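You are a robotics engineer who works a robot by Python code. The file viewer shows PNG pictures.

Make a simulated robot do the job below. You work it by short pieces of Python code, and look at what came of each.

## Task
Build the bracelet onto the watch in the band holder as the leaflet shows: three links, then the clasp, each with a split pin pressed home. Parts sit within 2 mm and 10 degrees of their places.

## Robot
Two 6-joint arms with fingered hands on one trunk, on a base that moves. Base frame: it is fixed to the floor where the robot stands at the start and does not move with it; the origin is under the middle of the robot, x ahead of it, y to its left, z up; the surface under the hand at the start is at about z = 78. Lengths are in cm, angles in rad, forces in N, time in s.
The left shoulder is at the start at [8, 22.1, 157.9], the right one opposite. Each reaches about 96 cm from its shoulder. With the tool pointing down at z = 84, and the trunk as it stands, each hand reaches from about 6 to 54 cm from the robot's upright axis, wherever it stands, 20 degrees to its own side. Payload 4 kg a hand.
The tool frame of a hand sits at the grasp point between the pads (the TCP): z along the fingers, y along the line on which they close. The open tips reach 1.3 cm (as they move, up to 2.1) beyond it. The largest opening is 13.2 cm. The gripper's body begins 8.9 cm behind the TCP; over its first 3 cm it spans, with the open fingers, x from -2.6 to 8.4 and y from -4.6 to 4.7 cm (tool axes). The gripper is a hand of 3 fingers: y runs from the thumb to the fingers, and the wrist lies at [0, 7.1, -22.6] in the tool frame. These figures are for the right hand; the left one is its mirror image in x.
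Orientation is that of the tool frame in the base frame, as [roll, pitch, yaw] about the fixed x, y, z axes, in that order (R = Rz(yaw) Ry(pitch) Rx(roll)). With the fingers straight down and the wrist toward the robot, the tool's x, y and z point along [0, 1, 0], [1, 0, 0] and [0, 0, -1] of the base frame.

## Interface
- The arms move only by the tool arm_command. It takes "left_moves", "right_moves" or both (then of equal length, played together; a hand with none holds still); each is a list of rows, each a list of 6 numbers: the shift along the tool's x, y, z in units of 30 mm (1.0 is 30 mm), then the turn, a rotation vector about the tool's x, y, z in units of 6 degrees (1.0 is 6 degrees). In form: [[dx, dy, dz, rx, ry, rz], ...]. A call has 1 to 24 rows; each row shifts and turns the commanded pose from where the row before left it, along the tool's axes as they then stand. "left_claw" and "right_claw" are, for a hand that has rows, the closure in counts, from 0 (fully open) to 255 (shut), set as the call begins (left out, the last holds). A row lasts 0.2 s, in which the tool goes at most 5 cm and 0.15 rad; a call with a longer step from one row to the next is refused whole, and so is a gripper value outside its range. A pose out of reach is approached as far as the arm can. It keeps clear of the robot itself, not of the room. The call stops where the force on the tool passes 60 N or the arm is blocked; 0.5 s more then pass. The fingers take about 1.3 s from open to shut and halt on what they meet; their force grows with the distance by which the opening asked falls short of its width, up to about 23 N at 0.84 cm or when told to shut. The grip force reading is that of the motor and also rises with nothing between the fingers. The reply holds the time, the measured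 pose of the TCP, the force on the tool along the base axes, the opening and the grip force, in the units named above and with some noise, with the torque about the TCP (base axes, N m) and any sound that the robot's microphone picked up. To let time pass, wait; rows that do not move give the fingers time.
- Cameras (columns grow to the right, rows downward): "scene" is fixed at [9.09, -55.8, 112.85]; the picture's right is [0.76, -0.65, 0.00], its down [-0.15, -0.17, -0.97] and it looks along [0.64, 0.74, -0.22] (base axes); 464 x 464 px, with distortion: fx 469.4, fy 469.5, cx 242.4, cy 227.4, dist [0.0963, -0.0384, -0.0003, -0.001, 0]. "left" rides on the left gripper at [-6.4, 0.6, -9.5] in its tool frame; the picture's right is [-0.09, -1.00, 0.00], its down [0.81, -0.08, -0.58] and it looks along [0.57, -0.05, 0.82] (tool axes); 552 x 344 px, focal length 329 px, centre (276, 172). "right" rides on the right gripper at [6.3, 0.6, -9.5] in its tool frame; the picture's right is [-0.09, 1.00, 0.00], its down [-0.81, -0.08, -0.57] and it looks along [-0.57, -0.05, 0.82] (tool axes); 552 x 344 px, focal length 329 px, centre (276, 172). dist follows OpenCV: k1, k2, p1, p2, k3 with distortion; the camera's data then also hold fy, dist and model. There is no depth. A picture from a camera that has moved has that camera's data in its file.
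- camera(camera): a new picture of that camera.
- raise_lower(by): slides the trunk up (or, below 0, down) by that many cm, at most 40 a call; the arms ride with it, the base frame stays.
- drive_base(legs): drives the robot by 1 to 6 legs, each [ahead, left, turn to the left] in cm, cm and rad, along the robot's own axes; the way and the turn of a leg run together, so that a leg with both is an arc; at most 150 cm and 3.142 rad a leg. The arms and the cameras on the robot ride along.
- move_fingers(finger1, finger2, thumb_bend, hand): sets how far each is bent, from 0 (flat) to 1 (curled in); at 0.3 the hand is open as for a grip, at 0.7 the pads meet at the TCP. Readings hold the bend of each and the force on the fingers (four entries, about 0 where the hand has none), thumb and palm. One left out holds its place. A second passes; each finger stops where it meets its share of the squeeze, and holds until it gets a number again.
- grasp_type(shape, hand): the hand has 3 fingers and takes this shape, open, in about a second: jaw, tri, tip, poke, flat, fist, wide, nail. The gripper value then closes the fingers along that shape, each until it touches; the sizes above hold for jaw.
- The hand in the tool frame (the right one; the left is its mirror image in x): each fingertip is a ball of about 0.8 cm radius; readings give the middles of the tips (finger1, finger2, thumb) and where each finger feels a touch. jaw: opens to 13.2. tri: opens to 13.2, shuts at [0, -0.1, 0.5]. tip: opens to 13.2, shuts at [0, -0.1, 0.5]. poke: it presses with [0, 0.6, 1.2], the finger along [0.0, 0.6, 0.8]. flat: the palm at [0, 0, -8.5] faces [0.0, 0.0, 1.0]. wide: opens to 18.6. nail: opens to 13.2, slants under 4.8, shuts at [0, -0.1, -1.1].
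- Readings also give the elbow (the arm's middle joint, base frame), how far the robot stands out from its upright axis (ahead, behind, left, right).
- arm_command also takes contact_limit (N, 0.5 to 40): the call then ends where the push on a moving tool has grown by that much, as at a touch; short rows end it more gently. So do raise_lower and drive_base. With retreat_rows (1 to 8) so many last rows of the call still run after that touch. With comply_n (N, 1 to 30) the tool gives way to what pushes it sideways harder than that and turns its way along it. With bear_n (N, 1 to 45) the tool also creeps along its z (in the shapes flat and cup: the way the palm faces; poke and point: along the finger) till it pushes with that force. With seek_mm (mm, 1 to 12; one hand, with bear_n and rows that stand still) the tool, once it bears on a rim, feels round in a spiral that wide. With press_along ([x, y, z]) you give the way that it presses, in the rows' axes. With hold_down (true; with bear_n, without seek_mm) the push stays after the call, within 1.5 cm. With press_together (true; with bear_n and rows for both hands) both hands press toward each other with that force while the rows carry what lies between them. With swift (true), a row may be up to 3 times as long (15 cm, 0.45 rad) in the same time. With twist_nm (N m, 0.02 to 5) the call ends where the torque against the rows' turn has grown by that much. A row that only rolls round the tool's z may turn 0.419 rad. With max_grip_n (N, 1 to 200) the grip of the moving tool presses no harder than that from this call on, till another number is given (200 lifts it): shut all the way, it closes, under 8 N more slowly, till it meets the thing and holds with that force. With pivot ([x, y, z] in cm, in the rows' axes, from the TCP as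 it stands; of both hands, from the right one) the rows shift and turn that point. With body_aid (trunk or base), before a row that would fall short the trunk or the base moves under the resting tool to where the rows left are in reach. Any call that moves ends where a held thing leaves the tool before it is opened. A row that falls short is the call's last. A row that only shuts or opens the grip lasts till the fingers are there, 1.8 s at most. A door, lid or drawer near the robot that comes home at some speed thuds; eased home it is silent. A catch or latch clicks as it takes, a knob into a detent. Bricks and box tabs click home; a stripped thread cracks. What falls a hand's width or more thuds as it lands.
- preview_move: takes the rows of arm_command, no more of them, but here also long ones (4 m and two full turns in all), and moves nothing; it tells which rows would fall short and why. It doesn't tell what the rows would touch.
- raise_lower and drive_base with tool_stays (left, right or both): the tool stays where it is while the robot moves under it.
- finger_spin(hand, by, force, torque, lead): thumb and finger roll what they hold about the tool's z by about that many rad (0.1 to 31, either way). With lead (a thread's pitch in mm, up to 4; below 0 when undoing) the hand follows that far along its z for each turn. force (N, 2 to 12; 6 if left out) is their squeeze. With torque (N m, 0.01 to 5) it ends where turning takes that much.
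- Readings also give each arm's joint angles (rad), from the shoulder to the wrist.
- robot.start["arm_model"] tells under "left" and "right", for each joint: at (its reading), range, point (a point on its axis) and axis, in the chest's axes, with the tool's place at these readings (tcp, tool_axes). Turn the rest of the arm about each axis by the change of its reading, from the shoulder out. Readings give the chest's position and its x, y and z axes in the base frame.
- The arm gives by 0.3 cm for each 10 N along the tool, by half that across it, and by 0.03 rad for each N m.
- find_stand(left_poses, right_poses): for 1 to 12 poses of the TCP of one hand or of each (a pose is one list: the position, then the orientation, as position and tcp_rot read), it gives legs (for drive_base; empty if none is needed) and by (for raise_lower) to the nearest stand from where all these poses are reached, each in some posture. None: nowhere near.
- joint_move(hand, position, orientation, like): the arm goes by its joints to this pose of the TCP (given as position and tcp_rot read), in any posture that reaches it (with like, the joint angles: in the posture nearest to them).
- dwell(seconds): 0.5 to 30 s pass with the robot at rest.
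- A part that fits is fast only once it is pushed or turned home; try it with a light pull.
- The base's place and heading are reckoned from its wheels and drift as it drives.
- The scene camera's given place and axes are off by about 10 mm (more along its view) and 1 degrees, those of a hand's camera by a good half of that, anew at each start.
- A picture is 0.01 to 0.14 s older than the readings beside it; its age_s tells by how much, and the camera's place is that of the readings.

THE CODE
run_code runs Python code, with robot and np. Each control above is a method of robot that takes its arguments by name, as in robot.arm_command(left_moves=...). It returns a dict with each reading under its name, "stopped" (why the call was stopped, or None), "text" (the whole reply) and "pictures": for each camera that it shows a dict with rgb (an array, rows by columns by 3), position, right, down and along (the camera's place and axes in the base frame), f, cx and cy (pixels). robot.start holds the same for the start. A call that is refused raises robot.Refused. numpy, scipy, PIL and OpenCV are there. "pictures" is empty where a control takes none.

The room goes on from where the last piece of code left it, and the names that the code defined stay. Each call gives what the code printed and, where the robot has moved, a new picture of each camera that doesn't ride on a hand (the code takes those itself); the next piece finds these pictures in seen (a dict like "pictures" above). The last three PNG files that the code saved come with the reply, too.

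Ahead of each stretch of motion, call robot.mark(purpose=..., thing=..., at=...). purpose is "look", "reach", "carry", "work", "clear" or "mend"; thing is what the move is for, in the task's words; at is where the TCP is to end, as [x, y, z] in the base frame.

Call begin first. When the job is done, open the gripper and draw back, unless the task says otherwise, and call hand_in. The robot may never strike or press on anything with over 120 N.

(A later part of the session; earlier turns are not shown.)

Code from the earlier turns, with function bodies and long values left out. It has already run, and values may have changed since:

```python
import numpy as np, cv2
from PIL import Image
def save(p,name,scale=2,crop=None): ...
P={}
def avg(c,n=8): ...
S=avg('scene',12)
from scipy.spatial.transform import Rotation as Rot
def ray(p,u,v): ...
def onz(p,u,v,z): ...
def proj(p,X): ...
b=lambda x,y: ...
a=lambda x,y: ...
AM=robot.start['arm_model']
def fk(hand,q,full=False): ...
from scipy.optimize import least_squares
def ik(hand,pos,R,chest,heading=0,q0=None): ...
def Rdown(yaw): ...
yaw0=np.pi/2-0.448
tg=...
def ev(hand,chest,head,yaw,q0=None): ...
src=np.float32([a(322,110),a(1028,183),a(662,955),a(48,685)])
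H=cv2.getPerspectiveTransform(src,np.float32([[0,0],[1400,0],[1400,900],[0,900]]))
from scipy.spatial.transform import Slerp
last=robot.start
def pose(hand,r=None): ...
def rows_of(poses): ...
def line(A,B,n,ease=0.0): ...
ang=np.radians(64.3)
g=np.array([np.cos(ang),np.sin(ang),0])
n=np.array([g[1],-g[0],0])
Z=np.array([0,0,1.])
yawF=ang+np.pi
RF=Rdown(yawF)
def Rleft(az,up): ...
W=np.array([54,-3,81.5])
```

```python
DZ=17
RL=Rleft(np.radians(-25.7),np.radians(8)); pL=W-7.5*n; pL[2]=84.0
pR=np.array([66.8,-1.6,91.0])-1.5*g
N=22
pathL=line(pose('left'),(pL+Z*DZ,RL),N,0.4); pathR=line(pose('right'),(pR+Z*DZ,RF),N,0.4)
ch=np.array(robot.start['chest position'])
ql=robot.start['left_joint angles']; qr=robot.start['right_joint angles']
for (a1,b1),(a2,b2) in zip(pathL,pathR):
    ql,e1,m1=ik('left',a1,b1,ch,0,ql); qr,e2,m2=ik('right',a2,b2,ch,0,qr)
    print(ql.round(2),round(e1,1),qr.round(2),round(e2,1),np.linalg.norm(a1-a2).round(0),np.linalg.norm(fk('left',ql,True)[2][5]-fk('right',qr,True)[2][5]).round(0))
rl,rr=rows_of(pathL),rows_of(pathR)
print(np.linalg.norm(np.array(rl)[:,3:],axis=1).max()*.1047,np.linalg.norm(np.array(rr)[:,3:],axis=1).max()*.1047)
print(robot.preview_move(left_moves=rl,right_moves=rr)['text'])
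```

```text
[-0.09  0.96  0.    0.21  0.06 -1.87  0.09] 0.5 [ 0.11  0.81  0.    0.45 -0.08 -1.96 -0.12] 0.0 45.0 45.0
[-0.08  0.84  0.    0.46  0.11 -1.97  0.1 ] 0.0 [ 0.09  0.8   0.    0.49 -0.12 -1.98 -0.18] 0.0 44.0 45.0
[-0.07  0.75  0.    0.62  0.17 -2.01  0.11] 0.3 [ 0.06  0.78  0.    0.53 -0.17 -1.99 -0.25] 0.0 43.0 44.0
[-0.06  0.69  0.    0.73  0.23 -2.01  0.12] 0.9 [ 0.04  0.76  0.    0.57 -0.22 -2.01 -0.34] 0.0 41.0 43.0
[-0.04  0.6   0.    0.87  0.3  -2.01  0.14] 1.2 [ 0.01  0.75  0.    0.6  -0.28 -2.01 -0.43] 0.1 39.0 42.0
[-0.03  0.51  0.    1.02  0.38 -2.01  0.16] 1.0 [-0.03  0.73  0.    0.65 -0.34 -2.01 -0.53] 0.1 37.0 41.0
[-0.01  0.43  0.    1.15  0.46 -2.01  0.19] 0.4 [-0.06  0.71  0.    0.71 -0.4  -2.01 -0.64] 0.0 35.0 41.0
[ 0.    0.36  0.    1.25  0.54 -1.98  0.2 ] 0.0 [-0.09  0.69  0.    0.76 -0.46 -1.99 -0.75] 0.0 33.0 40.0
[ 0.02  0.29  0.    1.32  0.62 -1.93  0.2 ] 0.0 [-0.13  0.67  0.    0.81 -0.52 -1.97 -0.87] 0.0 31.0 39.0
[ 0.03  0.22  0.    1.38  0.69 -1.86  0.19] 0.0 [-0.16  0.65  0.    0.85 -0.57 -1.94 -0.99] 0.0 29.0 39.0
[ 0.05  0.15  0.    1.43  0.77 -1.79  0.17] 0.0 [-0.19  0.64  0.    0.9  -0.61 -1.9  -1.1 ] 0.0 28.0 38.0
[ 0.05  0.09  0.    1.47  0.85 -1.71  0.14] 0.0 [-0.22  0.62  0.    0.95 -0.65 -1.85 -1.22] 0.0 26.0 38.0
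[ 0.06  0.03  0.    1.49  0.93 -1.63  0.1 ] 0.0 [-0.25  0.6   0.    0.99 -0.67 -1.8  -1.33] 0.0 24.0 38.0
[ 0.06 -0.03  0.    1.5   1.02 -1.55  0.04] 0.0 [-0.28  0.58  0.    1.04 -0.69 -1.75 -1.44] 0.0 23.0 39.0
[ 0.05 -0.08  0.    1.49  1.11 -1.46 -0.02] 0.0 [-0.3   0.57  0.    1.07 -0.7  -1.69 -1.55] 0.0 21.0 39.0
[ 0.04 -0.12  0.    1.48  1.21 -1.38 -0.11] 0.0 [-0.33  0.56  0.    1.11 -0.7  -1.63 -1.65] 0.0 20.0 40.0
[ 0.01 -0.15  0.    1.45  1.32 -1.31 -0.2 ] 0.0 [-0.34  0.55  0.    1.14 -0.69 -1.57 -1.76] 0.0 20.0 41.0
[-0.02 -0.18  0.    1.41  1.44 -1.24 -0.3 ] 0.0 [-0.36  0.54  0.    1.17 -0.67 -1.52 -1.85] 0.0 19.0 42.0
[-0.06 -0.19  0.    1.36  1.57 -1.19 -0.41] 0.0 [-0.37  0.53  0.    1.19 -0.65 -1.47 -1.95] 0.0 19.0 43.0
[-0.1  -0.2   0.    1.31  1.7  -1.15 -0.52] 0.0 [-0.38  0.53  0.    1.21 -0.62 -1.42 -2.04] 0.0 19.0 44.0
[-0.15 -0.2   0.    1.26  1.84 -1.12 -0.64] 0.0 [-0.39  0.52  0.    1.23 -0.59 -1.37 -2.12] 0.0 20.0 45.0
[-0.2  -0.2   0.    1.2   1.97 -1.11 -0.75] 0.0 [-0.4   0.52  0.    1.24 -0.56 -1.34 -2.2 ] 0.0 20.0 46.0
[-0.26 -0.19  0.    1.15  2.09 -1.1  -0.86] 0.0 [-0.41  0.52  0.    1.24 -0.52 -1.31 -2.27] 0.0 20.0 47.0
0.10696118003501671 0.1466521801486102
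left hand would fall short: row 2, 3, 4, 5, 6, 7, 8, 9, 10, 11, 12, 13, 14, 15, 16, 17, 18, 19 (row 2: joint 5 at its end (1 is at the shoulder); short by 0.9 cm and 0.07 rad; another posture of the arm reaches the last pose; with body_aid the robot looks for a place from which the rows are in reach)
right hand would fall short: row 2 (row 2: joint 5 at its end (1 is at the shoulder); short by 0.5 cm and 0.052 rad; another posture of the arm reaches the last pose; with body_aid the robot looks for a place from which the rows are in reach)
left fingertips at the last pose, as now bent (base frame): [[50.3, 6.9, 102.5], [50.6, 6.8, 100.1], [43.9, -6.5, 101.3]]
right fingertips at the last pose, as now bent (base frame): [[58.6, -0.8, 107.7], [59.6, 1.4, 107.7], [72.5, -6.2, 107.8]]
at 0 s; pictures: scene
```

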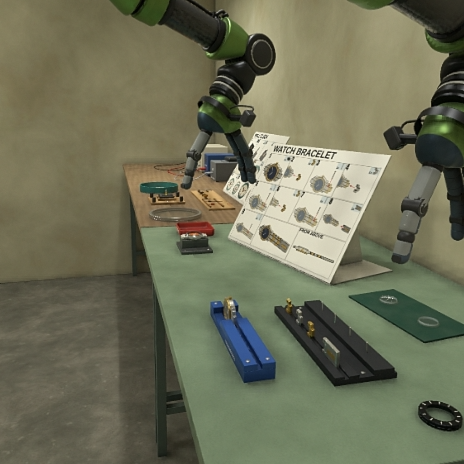

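```python
def jpath(hand,B,qend_guess,N,ease=.4,bump=None):
    A=pose(hand); q0=np.array(last[hand+'_joint angles']); ch=np.array(last['chest position']); Rc=np.array(last['chest axes']).T
    q1,e,m=ik(hand,Rc.T@(B[0]-ch),Rc.T@B[1],np.zeros(3),0,qend_guess)
    s=np.linspace(0,1,N+1); s=(1-ease)*s+ease*(3*s*s-2*s**3); out=[]
    T0,R0=fk(hand,q0); dp=A[0]-(ch+Rc@T0); dr=Rot.from_matrix(A[1]@(Rc@R0).T).as_rotvec()
    for t in s:
        q=q0+(q1-q0)*t
        if bump is not None: q=q+np.array(bump)*np.sin(np.pi*t)
        T,R=fk(hand,q); out.append((ch+Rc@T+dp*(1-t),Rot.from_rotvec(dr*(1-t)).as_matrix()@Rc@R))
    return out,q1
N=24
pathL,q1l=jpath('left',(pL+Z*DZ,RL),ql,N,.3); pathR,q1r=jpath('right',(pR+Z*DZ,RF),qr,N,.3)
for A,B in zip(pathL,pathR): print(A[0].round(1),B[0].round(1),np.linalg.norm(A[0]-B[0]).round(0))
rl,rr=rows_of(pathL),rows_of(pathR)
print(np.linalg.norm(np.array(rl)[:,3:],axis=1).max()*.1047,np.linalg.norm(np.array(rr)[:,3:],axis=1).max()*.1047)
print(robot.preview_move(left_moves=rl,right_moves=rr)['text'])
```

```text
[ 64.2  16.3 100.3] [ 61.8 -28.9  98.6] 45.0
[63.6 14.4 99. ] [ 62.6 -27.9  98.6] 42.0
[63.  12.3 97.7] [ 63.4 -26.7  98.7] 39.0
[62.3 10.  96.5] [ 64.2 -25.4  98.8] 36.0
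[61.6  7.7 95.5] [ 65.  -24.1  99. ] 32.0
[60.8  5.4 94.6] [ 65.7 -22.6  99.2] 29.0
[59.9  3.2 94. ] [ 66.3 -21.1  99.5] 26.0
[59.1  1.  93.5] [ 66.8 -19.5  99.9] 23.0
[58.3 -1.  93.3] [ 67.2 -17.9 100.2] 20.0
[57.4 -2.9 93.3] [ 67.5 -16.3 100.7] 18.0
[56.6 -4.5 93.5] [ 67.7 -14.7 101.1] 17.0
[55.8 -5.8 93.9] [ 67.7 -13.3 101.5] 16.0
[55.1 -6.8 94.5] [ 67.7 -11.8 102. ] 16.0
[54.3 -7.4 95.1] [ 67.6 -10.5 102.5] 15.0
[53.6 -7.8 95.8] [ 67.4  -9.3 102.9] 16.0
[52.9 -7.8 96.6] [ 67.2  -8.2 103.4] 16.0
[52.3 -7.6 97.3] [ 67.   -7.3 103.9] 16.0
[51.6 -7.1 98. ] [ 66.8  -6.4 104.3] 16.0
[51.  -6.4 98.7] [ 66.6  -5.7 104.8] 17.0
[50.4 -5.5 99.2] [ 66.4  -5.1 105.3] 17.0
[49.7 -4.4 99.8] [ 66.3  -4.5 105.9] 18.0
[ 49.1  -3.3 100.2] [ 66.2  -4.  106.4] 18.0
[ 48.5  -2.1 100.5] [ 66.1  -3.6 106.9] 19.0
[ 47.8  -0.9 100.8] [ 66.1  -3.3 107.5] 20.0
[ 47.2   0.3 101. ] [ 66.2  -3.  108. ] 20.0
0.10524557581541948 0.1354317731637317
every row is in reach
left fingertips at the last pose, as now bent (base frame): [[50.3, 6.9, 102.5], [50.6, 6.8, 100.1], [43.9, -6.5, 101.3]]
right fingertips at the last pose, as now bent (base frame): [[58.6, -0.8, 107.7], [59.6, 1.4, 107.7], [72.6, -6.1, 107.8]]
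at 0 s; pictures: scene
```

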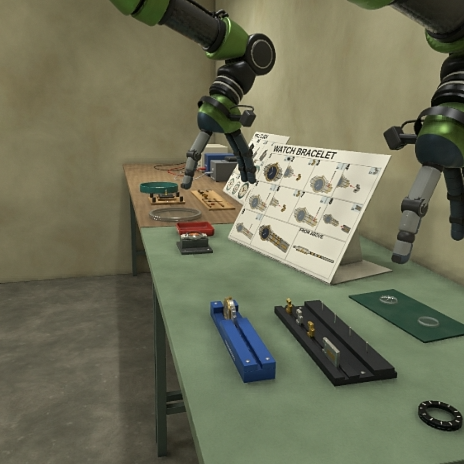

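```python
LOG=[]
def upd(r,show=True):
    global last
    last=r; LOG.append({k:v for k,v in r.items() if k not in('pictures',)})
    if show: print('t',r['clock'],'stop',r['stopped'],'R',r['right_position'],r['right_tcp_rot'],'F',r['right_ft_force'],'w',r['right_width'],'grip',r['right_grip_force'])
    return r
pathL,q1l=jpath('left',(pL+Z*DZ,RL),ql,N,.3,bump=[.15,0,0,0,0,0,0])
rl=rows_of(pathL)
pv=robot.preview_move(left_moves=rl,right_moves=rr)['text']; print(pv)
assert pv.startswith('every row')
robot.mark(purpose='reach',thing='first gold link',at=[float(x) for x in pR])
upd(robot.grasp_type(shape='tip',hand='right'))
r=upd(robot.arm_command(left_moves=rl,right_moves=rr,right_claw=205))
print(r['text'])
for c in ['left','right']:
    p=r['pictures'].get(c) or robot.camera(camera=c)['pictures'][c]; save(p,c+'.png',2)
print(r['pictures'].keys())
```

```text
every row is in reach
left fingertips at the last pose, as now bent (base frame): [[50.3, 6.9, 102.5], [50.6, 6.8, 100.1], [43.9, -6.5, 101.3]]
right fingertips at the last pose, as now bent (base frame): [[58.6, -0.8, 107.7], [59.6, 1.4, 107.7], [72.6, -6.1, 107.8]]
t 0.9 stop None R [61.81, -28.94, 98.6] [-3.139, 0.0, 1.571] F [0.2, 1.0, 0.2] w 13.19 grip 0.1
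t 7.3 stop None R [65.74, -2.82, 108.26] [-3.141, 0.0, -2.022] F [0.8, -0.2, -0.7] w 2.59 grip 0.0
clock: 7.3
left_position: [46.63, 0.31, 101.33]
left_tcp_rot: [0.011, 1.433, -0.438]
left_ft_force: [0.7, -0.9, -0.3]
left_wrist_torque: [-0.02, 0.0, -0.01]
left_width: 13.22
left_grip_force: 0.1
left_shape: jaw
left_bend: [0.3, 0.3, 0.3]
left_finger forces: [0.0, 0.1, 0.0, 0.0, 0.0, 0.1]
left_fingertips: [[-1.16, 7.42, 0.5], [1.17, 7.43, 0.48], [0.01, -7.52, 0.38]]
left_joint angles: [-0.257, -0.208, 0.0, 1.185, 2.08, -1.098, -0.848]
left_elbow: [4.33, 23.25, 120.5]
right_position: [65.74, -2.82, 108.26]
right_tcp_rot: [-3.141, 0.0, -2.022]
right_ft_force: [0.8, -0.2, -0.7]
right_wrist_torque: [0.04, -0.04, 0.0]
right_width: 2.59
right_grip_force: 0.0
right_shape: tip
right_bend: [0.62, 0.62, 0.62]
right_finger forces: [0.0, 0.0, 0.0, 0.0, 0.0, 0.0]
right_fingertips: [[1.22, 2.1, 0.52], [-1.21, 2.07, 0.52], [-0.03, -2.19, 0.39]]
right_joint angles: [-0.412, 0.508, 0.0, 1.288, -0.527, -1.33, -2.274]
right_elbow: [28.07, -13.58, 127.0]
left joints allow a turn about the tool's z of: [1.222, -1.047]
right joints allow a turn about the tool's z of: [1.745, -0.524]
trunk travel left (down, up): [-83.2, 0.8]
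robot x, y, heading: [0.22, -0.27, -0.002]
stands out: [72.0, 29.0, 30.9, 31.5]
chest position: [0.21, 0.16, 157.94]
chest axes: [[1.0, 0.0, -0.002], [0.0, 1.0, -0.0004], [0.002, 0.0004, 1.0]]
dict_keys([])
at 7 s; pictures: scene, left.png, right.png
```

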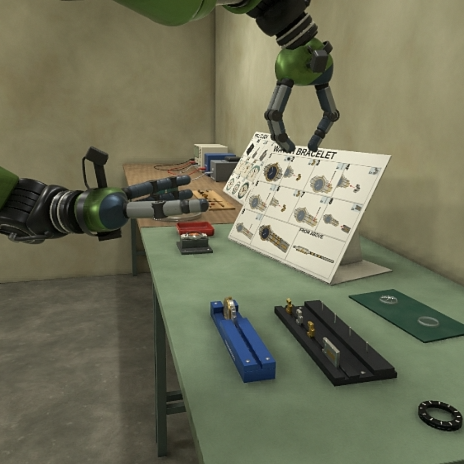

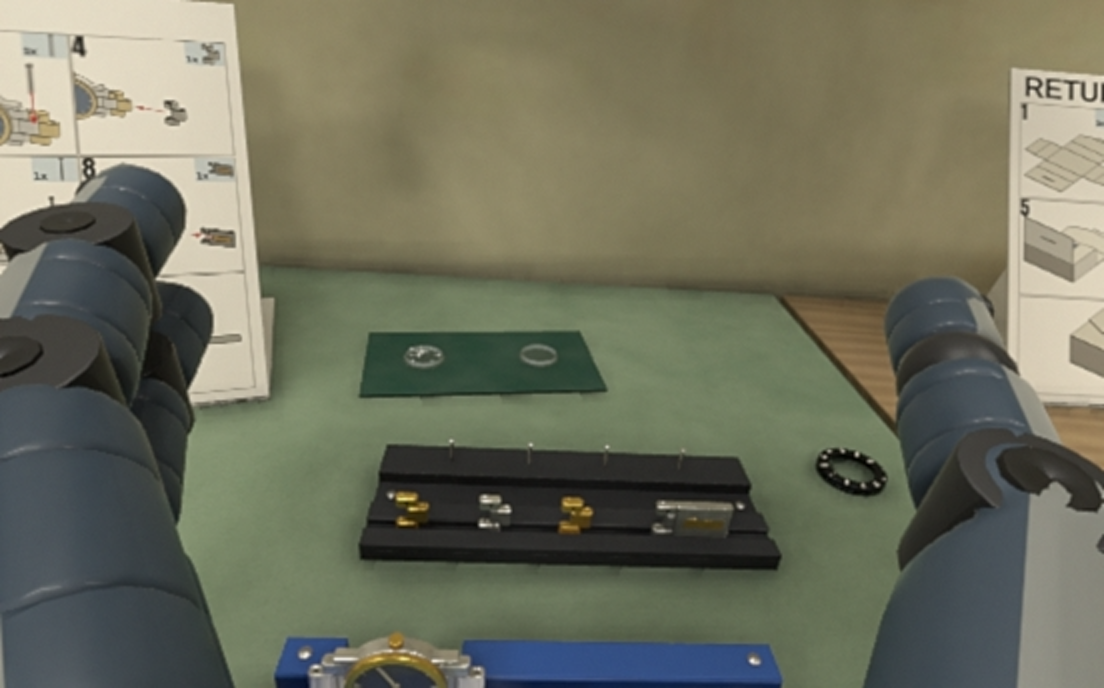

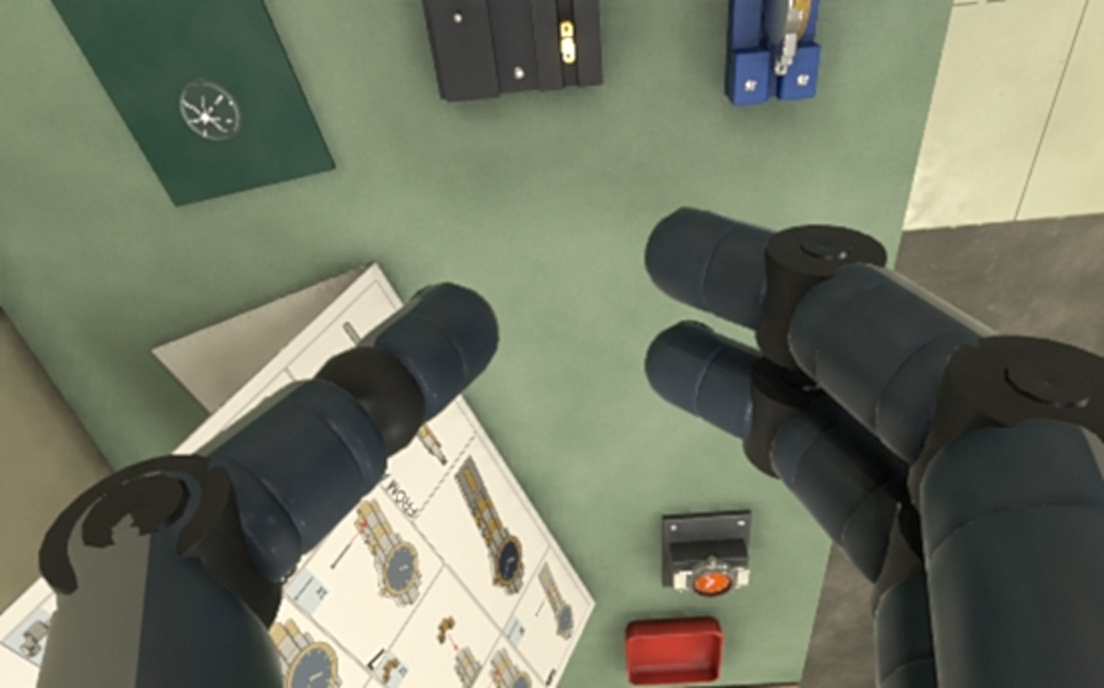

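```python
r=robot.camera(camera='right'); print(r.keys())
VIEWS={}
def grab(c,n=8,name=None):
    ps=[robot.camera(camera=c)['pictures'][c] for i in range(n)]
    p=dict(ps[-1]); p['rgb']=np.clip(np.mean([q['rgb'].astype(np.float32) for q in ps],0),0,255).round().astype(np.uint8)
    for k in ['position','right','down','along']: p[k]=np.mean([q[k] for q in ps],0)
    p['sd']=np.std([q['position'] for q in ps],0); p['cam']=c
    if name: VIEWS[name]=p
    return p
A=grab('left',10,'L0'); B=grab('right',10,'R0'); S1=grab('scene',10,'S1')
print(A['position'],A['sd'],B['position'],B['sd'])
for t in last['right_fingertips']:
    p,R=pose('right'); X=p+R@np.array(t); uv=proj(B,X); rad=0.8*B['f']/((X-B['position'])@B['along']); print(uv,rad)
save(A,'a.png',5,(130,200,410,344))
save(B,'b.png',5,(200,0,420,70))
save(B,'c.png',4,(0,120,320,344))
```

```text
dict_keys(['stopped', 'text', 'taken', 'pictures'])
[ 37.77   5.44 106.31] [7.10542736e-15 8.88178420e-16 2.84217094e-14] [ 62.54  -8.25 117.85] [0. 0. 0.]
[336.87103906 118.13984097] 23.729732343468783
[335.16598046 176.3540706 ] 21.078855578403562
[217.94192964 160.94855151] 22.063982317278825
at 7 s; pictures: a.png, b.png, c.png
```

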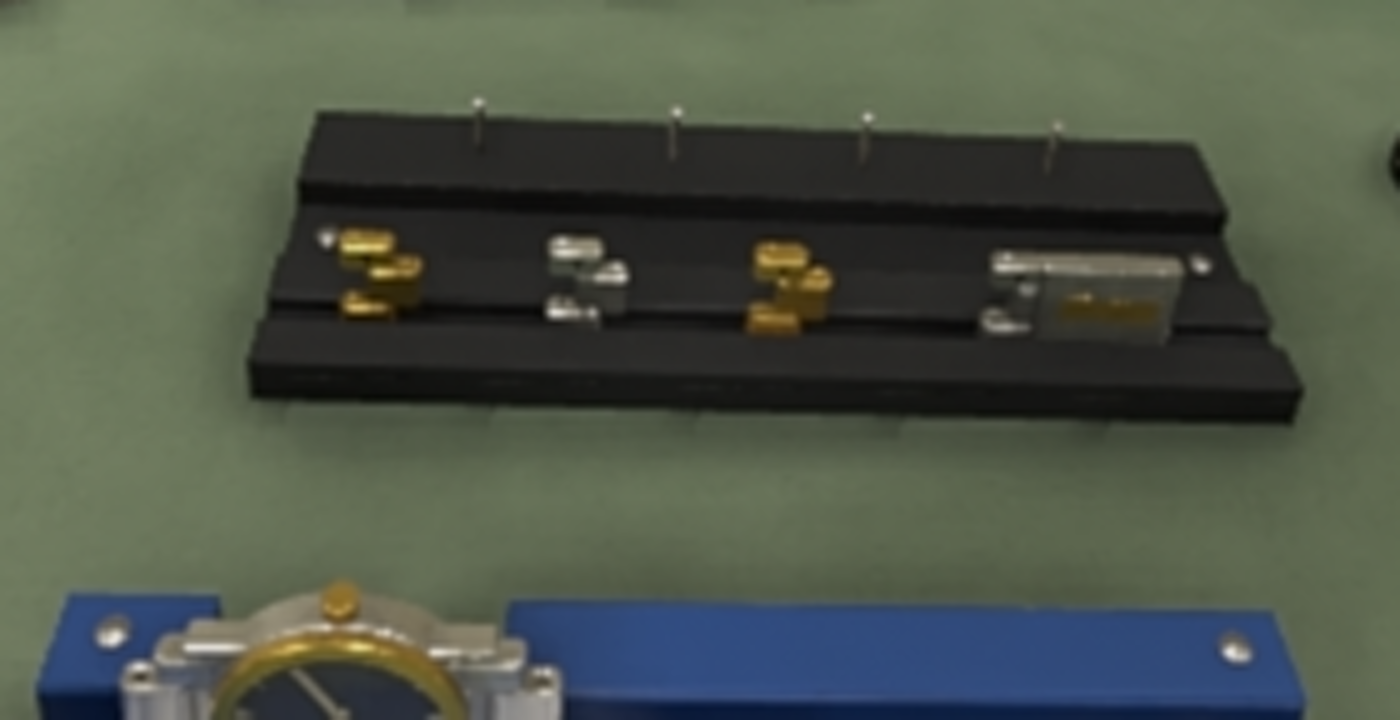

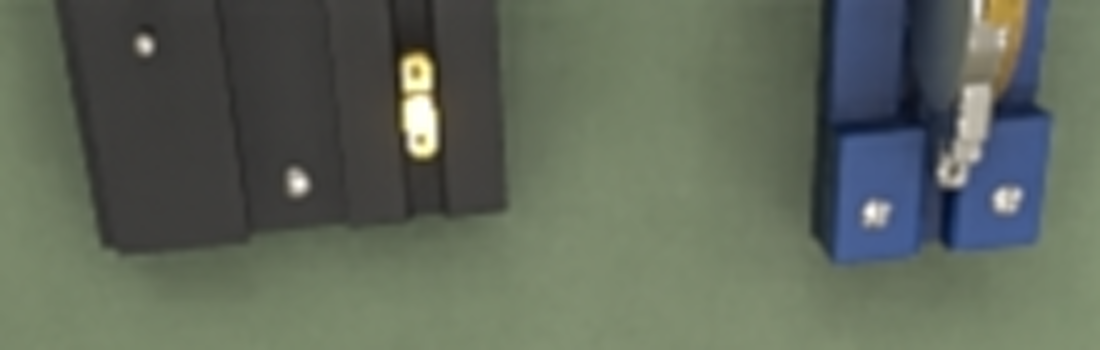

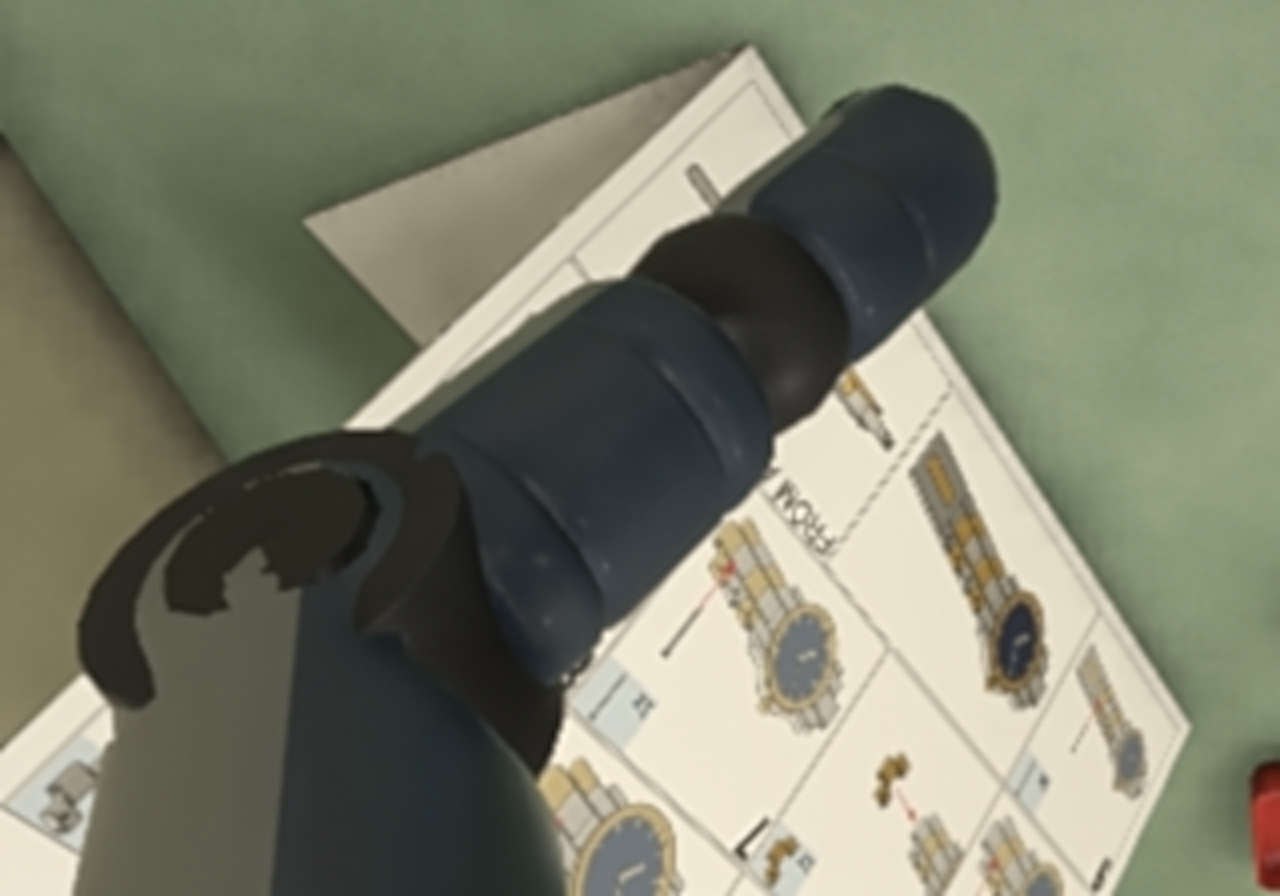

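```python
def tri(*obs):
    M=np.zeros((3,3)); b_=np.zeros(3); rs=[ray(p,u,v) for p,(u,v) in obs]
    for o,d in rs:
        Q=np.eye(3)-np.outer(d,d); M+=Q; b_+=Q@o
    X=np.linalg.solve(M,b_); return X.round(2),[round(float(np.linalg.norm(np.cross(X-o,d))),2) for o,d in rs]
def px(x,y,s,ox,oy): return (ox+(x+.5)/s-.5,oy+(y+.5)/s-.5)
print('tray screw',tri((A,px(327,237,5,130,200)),(B,px(297,183,5,200,0))))
print('holder screw',tri((A,px(113,632,5,130,200)),(B,px(876,213,5,200,0))))
print('pin1 top',tri((A,px(478,103,5,130,200)),(B,px(145,45,5,200,0))))
print('L1 hole',tri((A,px(352,236,5,130,200)),(B,px(421,139,5,200,0))))
print('leaflet corner',tri((A,(135,199)),(B,(187.5,131.5))))
robot.mark(purpose='reach',thing='first gold link',at=[65.7,-2.8,91.3])
r=upd(robot.raise_lower(by=-17)); print(r['left_position'],r['left_tcp_rot'],r['chest position'])
A=grab('left',8,'L1'); B=grab('right',8,'R1')
save(A,'left.png',2.5); save(B,'right.png',2.5)
```

```text
tray screw (array([68.61, -1.84, 79.74]), [0.04, 0.04])
holder screw (array([58.12,  4.53, 81.54]), [0.13, 0.13])
pin1 top (array([69.43, -5.89, 82.1 ]), [0.1, 0.1])
L1 hole (array([65.61, -1.67, 82.19]), [0.03, 0.03])
leaflet corner (array([83.51,  3.47, 78.66]), [0.06, 0.06])
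t 10.0 stop None R [65.72, -2.78, 91.27] [-3.141, 0.0, -2.022] F [0.2, 0.1, 0.1] w 2.59 grip 0.1
[46.61, 0.38, 84.44] [0.011, 1.433, -0.438] [0.29, 0.02, 140.99]
at 10 s; pictures: scene, left.png, right.png
```

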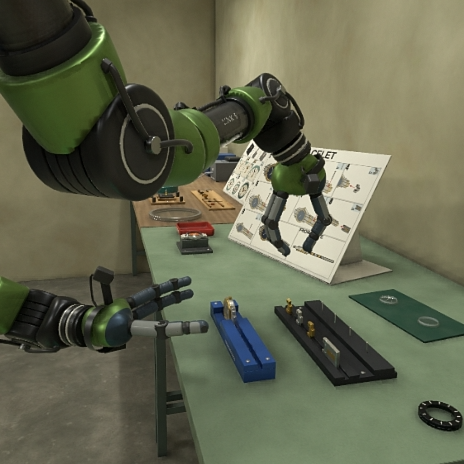

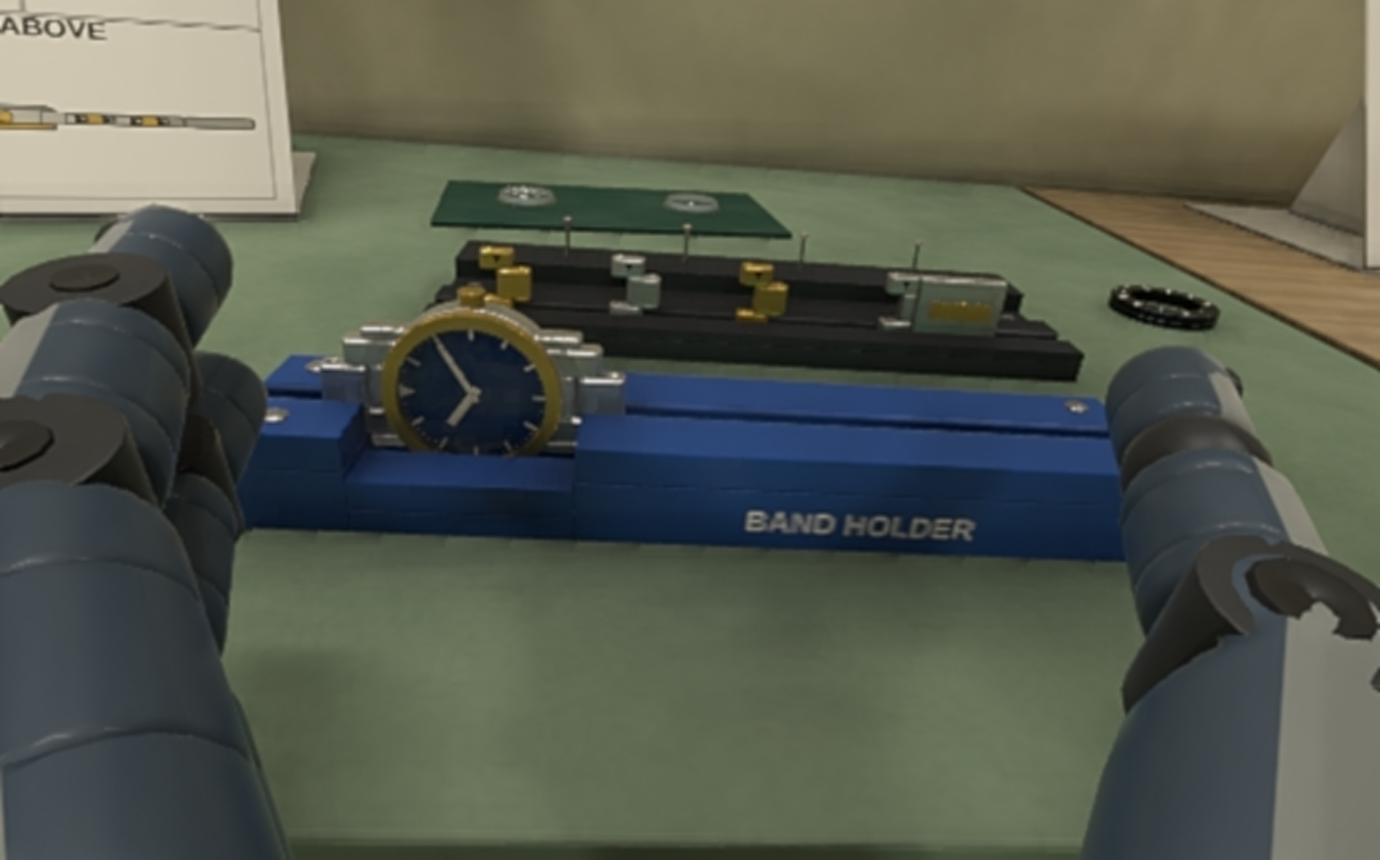

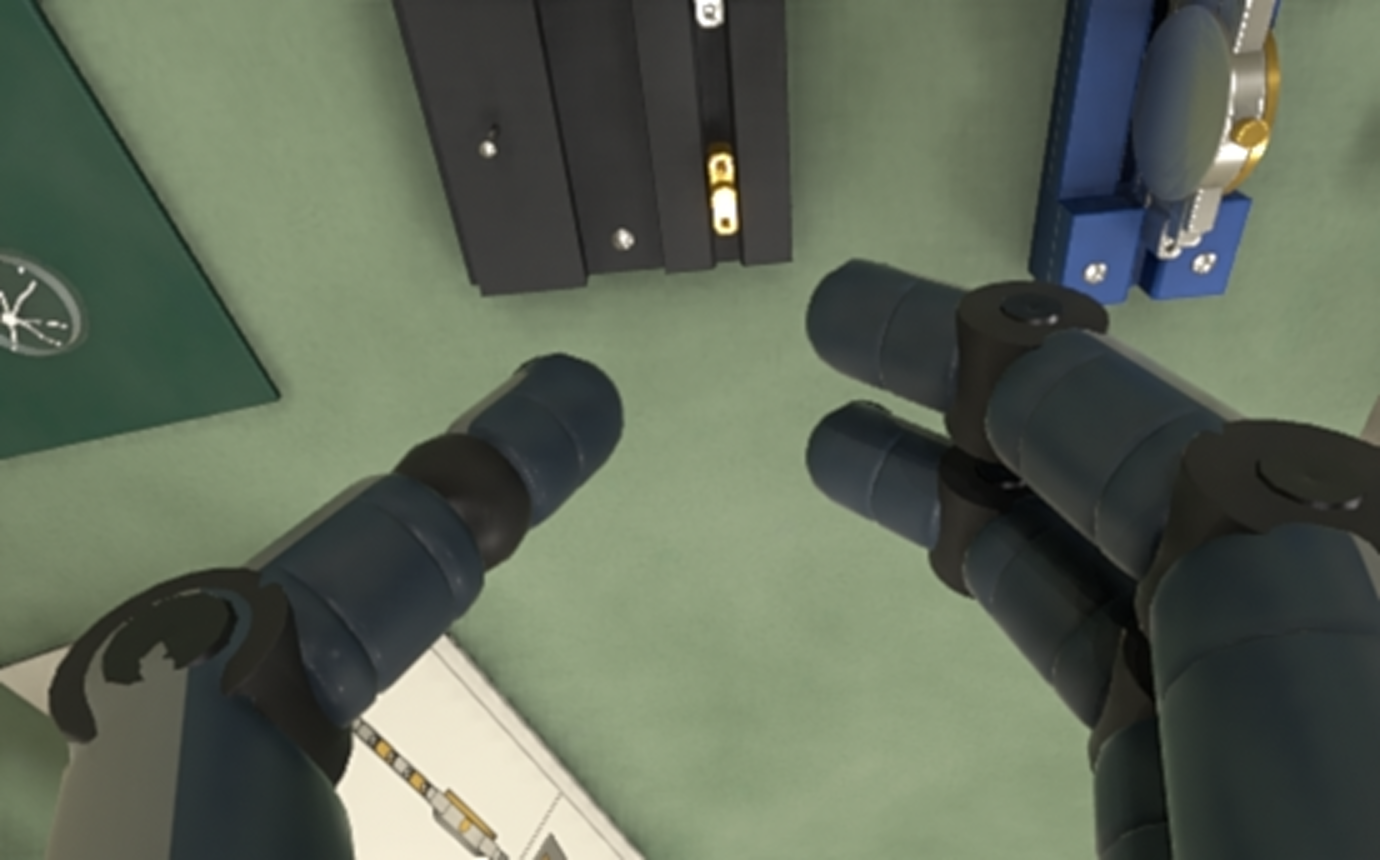

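```python
def zoom(p,name,crop,s,grid=True,marks=None,gain=1.0,gamma=1.0,step=10):
    x0,y0,x1,y1=crop
    im=cv2.resize(p['rgb'][y0:y1,x0:x1],None,fx=s,fy=s,interpolation=cv2.INTER_CUBIC)
    im=(np.clip((im/255.*gain),0,1)**gamma*255).astype(np.uint8).copy()
    if grid:
        for x in range((x0+step-1)//step*step,x1,step):
            X=int((x-x0+.5)*s); cv2.line(im,(X,0),(X,8),(255,255,0),1); cv2.putText(im,str(x),(X-14,22),0,.42,(255,255,0),1)
        for y in range((y0+step-1)//step*step,y1,step):
            Y=int((y-y0+.5)*s); cv2.line(im,(0,Y),(8,Y),(255,255,0),1); cv2.putText(im,str(y),(10,Y+4),0,.42,(255,255,0),1)
    for m in marks or []:
        c=(int(round((m[0]-x0+.5)*s)),int(round((m[1]-y0+.5)*s)))
        if len(m)>2: cv2.circle(im,c,int(m[2]*s),(255,0,0),1)
        else: cv2.drawMarker(im,c,(255,0,0),cv2.MARKER_CROSS,9,1)
    if name: Image.fromarray(im).save(name)
    return im
zoom(A,'a.png',(170,75,320,145),10,gamma=.7)
zoom(A,'b.png',(180,105,280,195),12,gamma=.8)
zoom(A,'c.png',(285,80,445,155),9,gamma=.7)
```

```text
at 10 s; pictures: a.png, b.png, c.png
```

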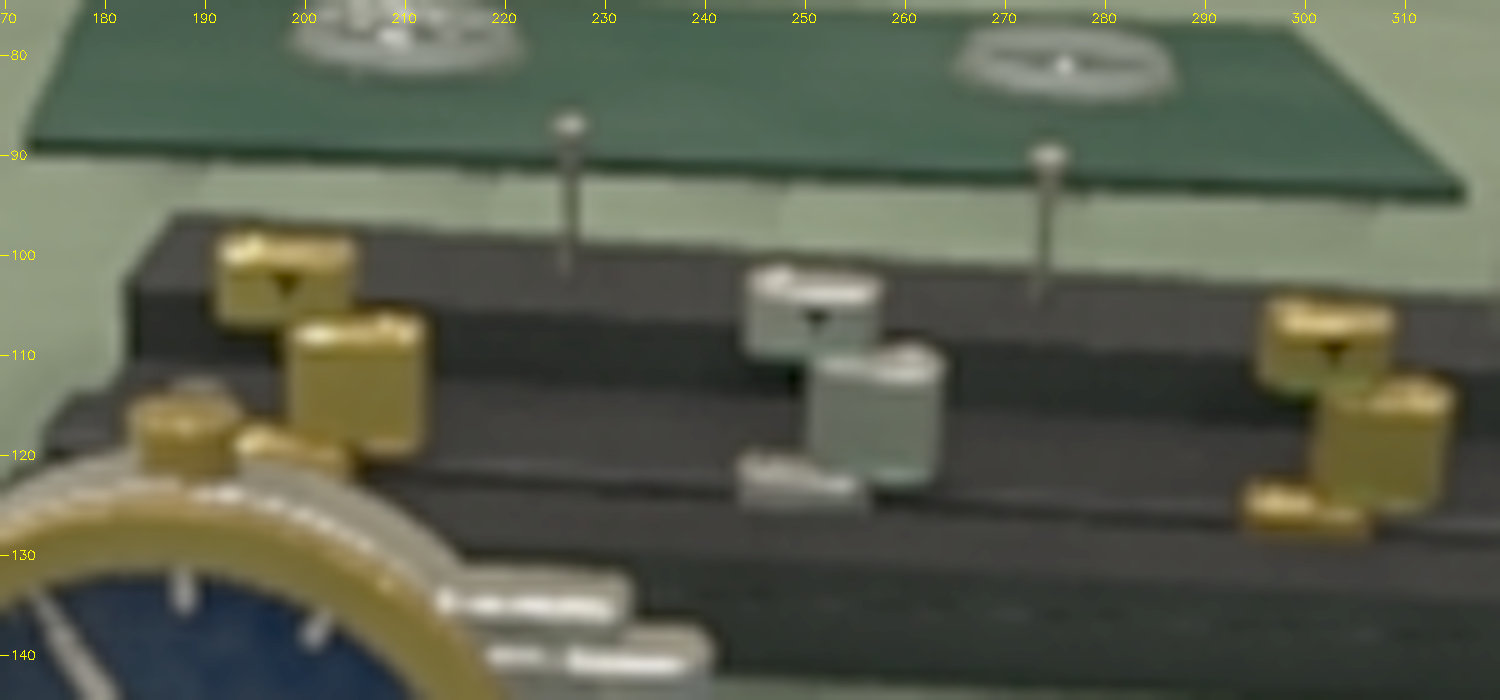

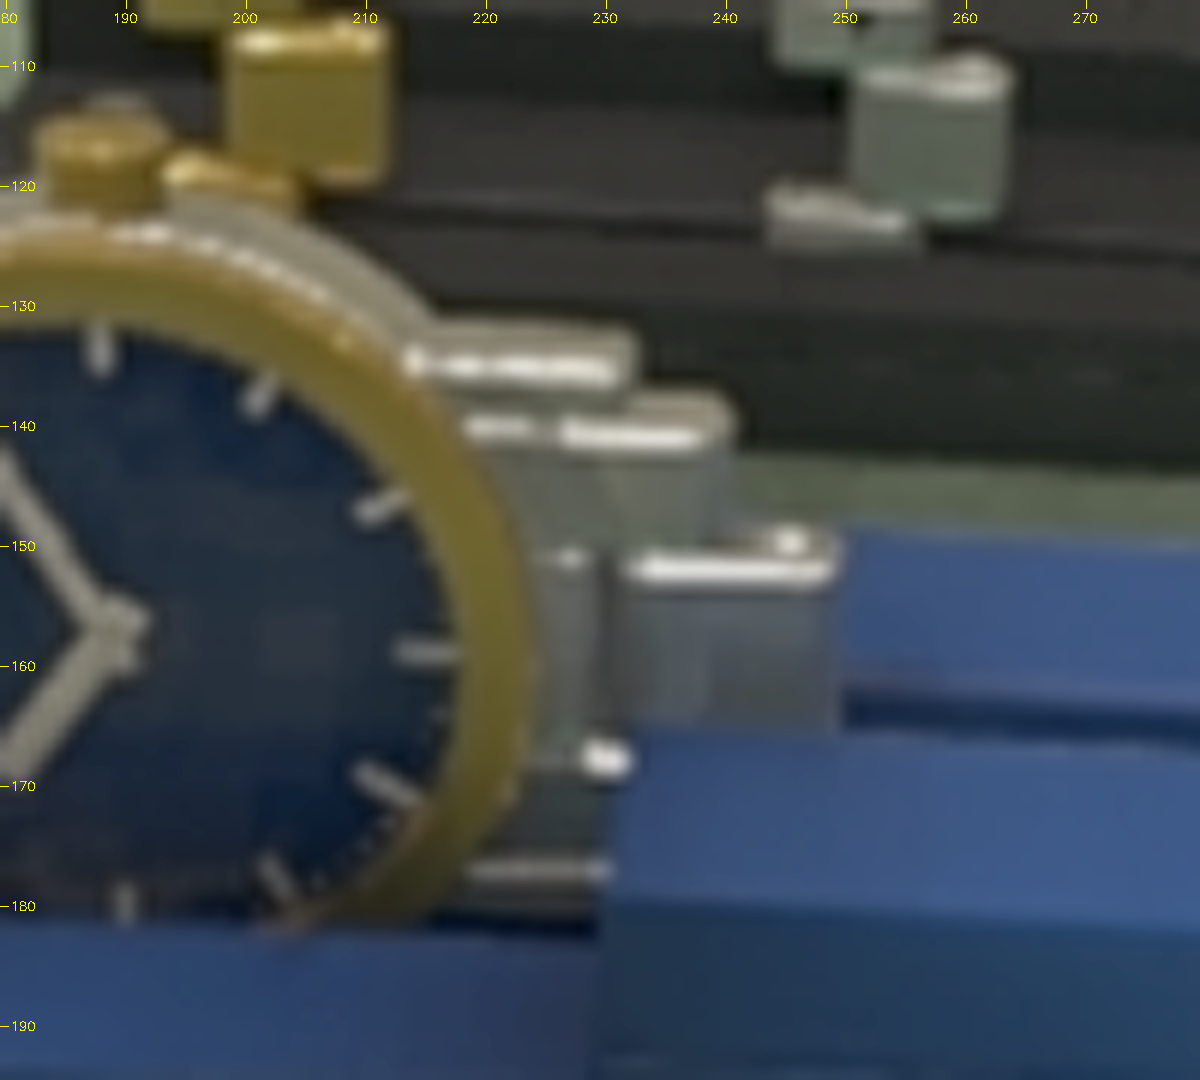

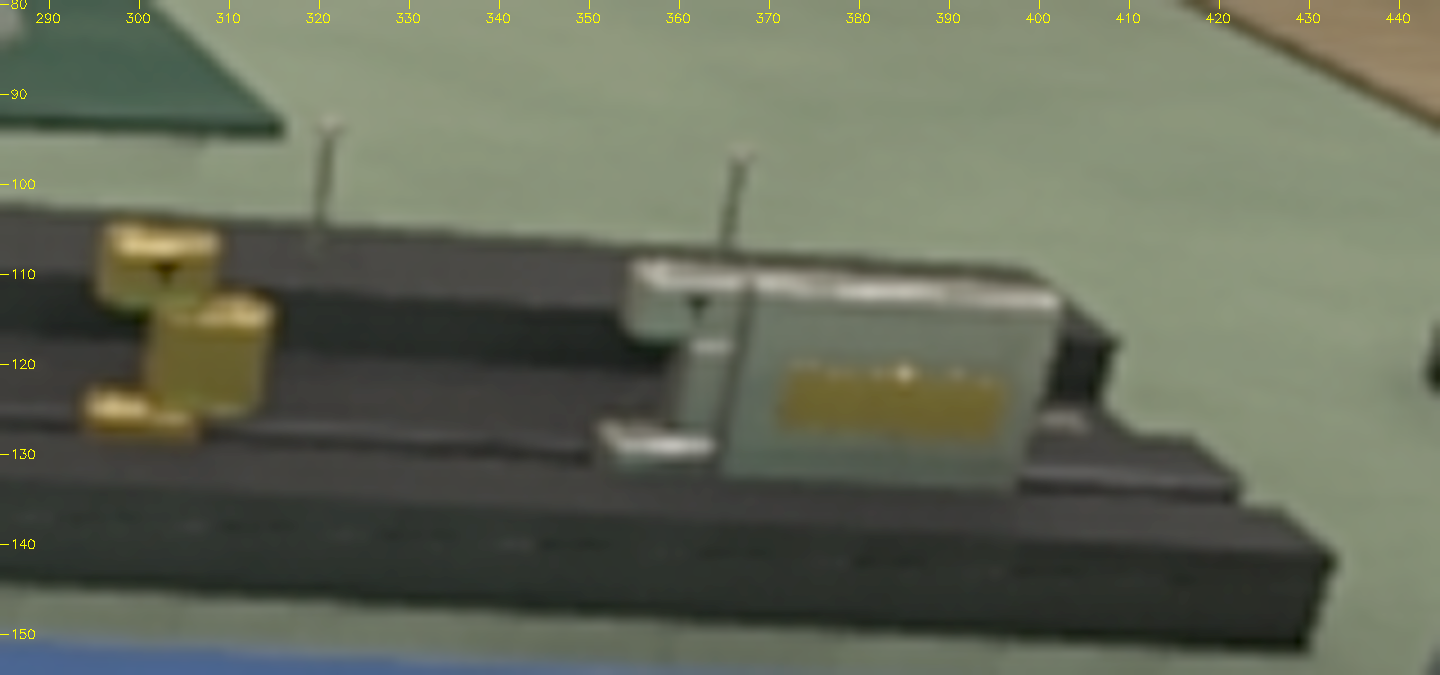

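```python
p,R=pose('right'); mk=[]
for t in last['right_fingertips']:
    X=p+R@np.array(t); uv=proj(B,X); mk.append((*uv,0.8*B['f']/((X-B['position'])@B['along'])))
zoom(B,'a.png',(170,0,330,125),8,gamma=.7)
zoom(B,'b.png',(400,0,530,130),8,gamma=.8)
zoom(B,'c.png',(170,85,410,230),6,gamma=.6,marks=mk)
```

```text
at 10 s; pictures: a.png, b.png, c.png
```

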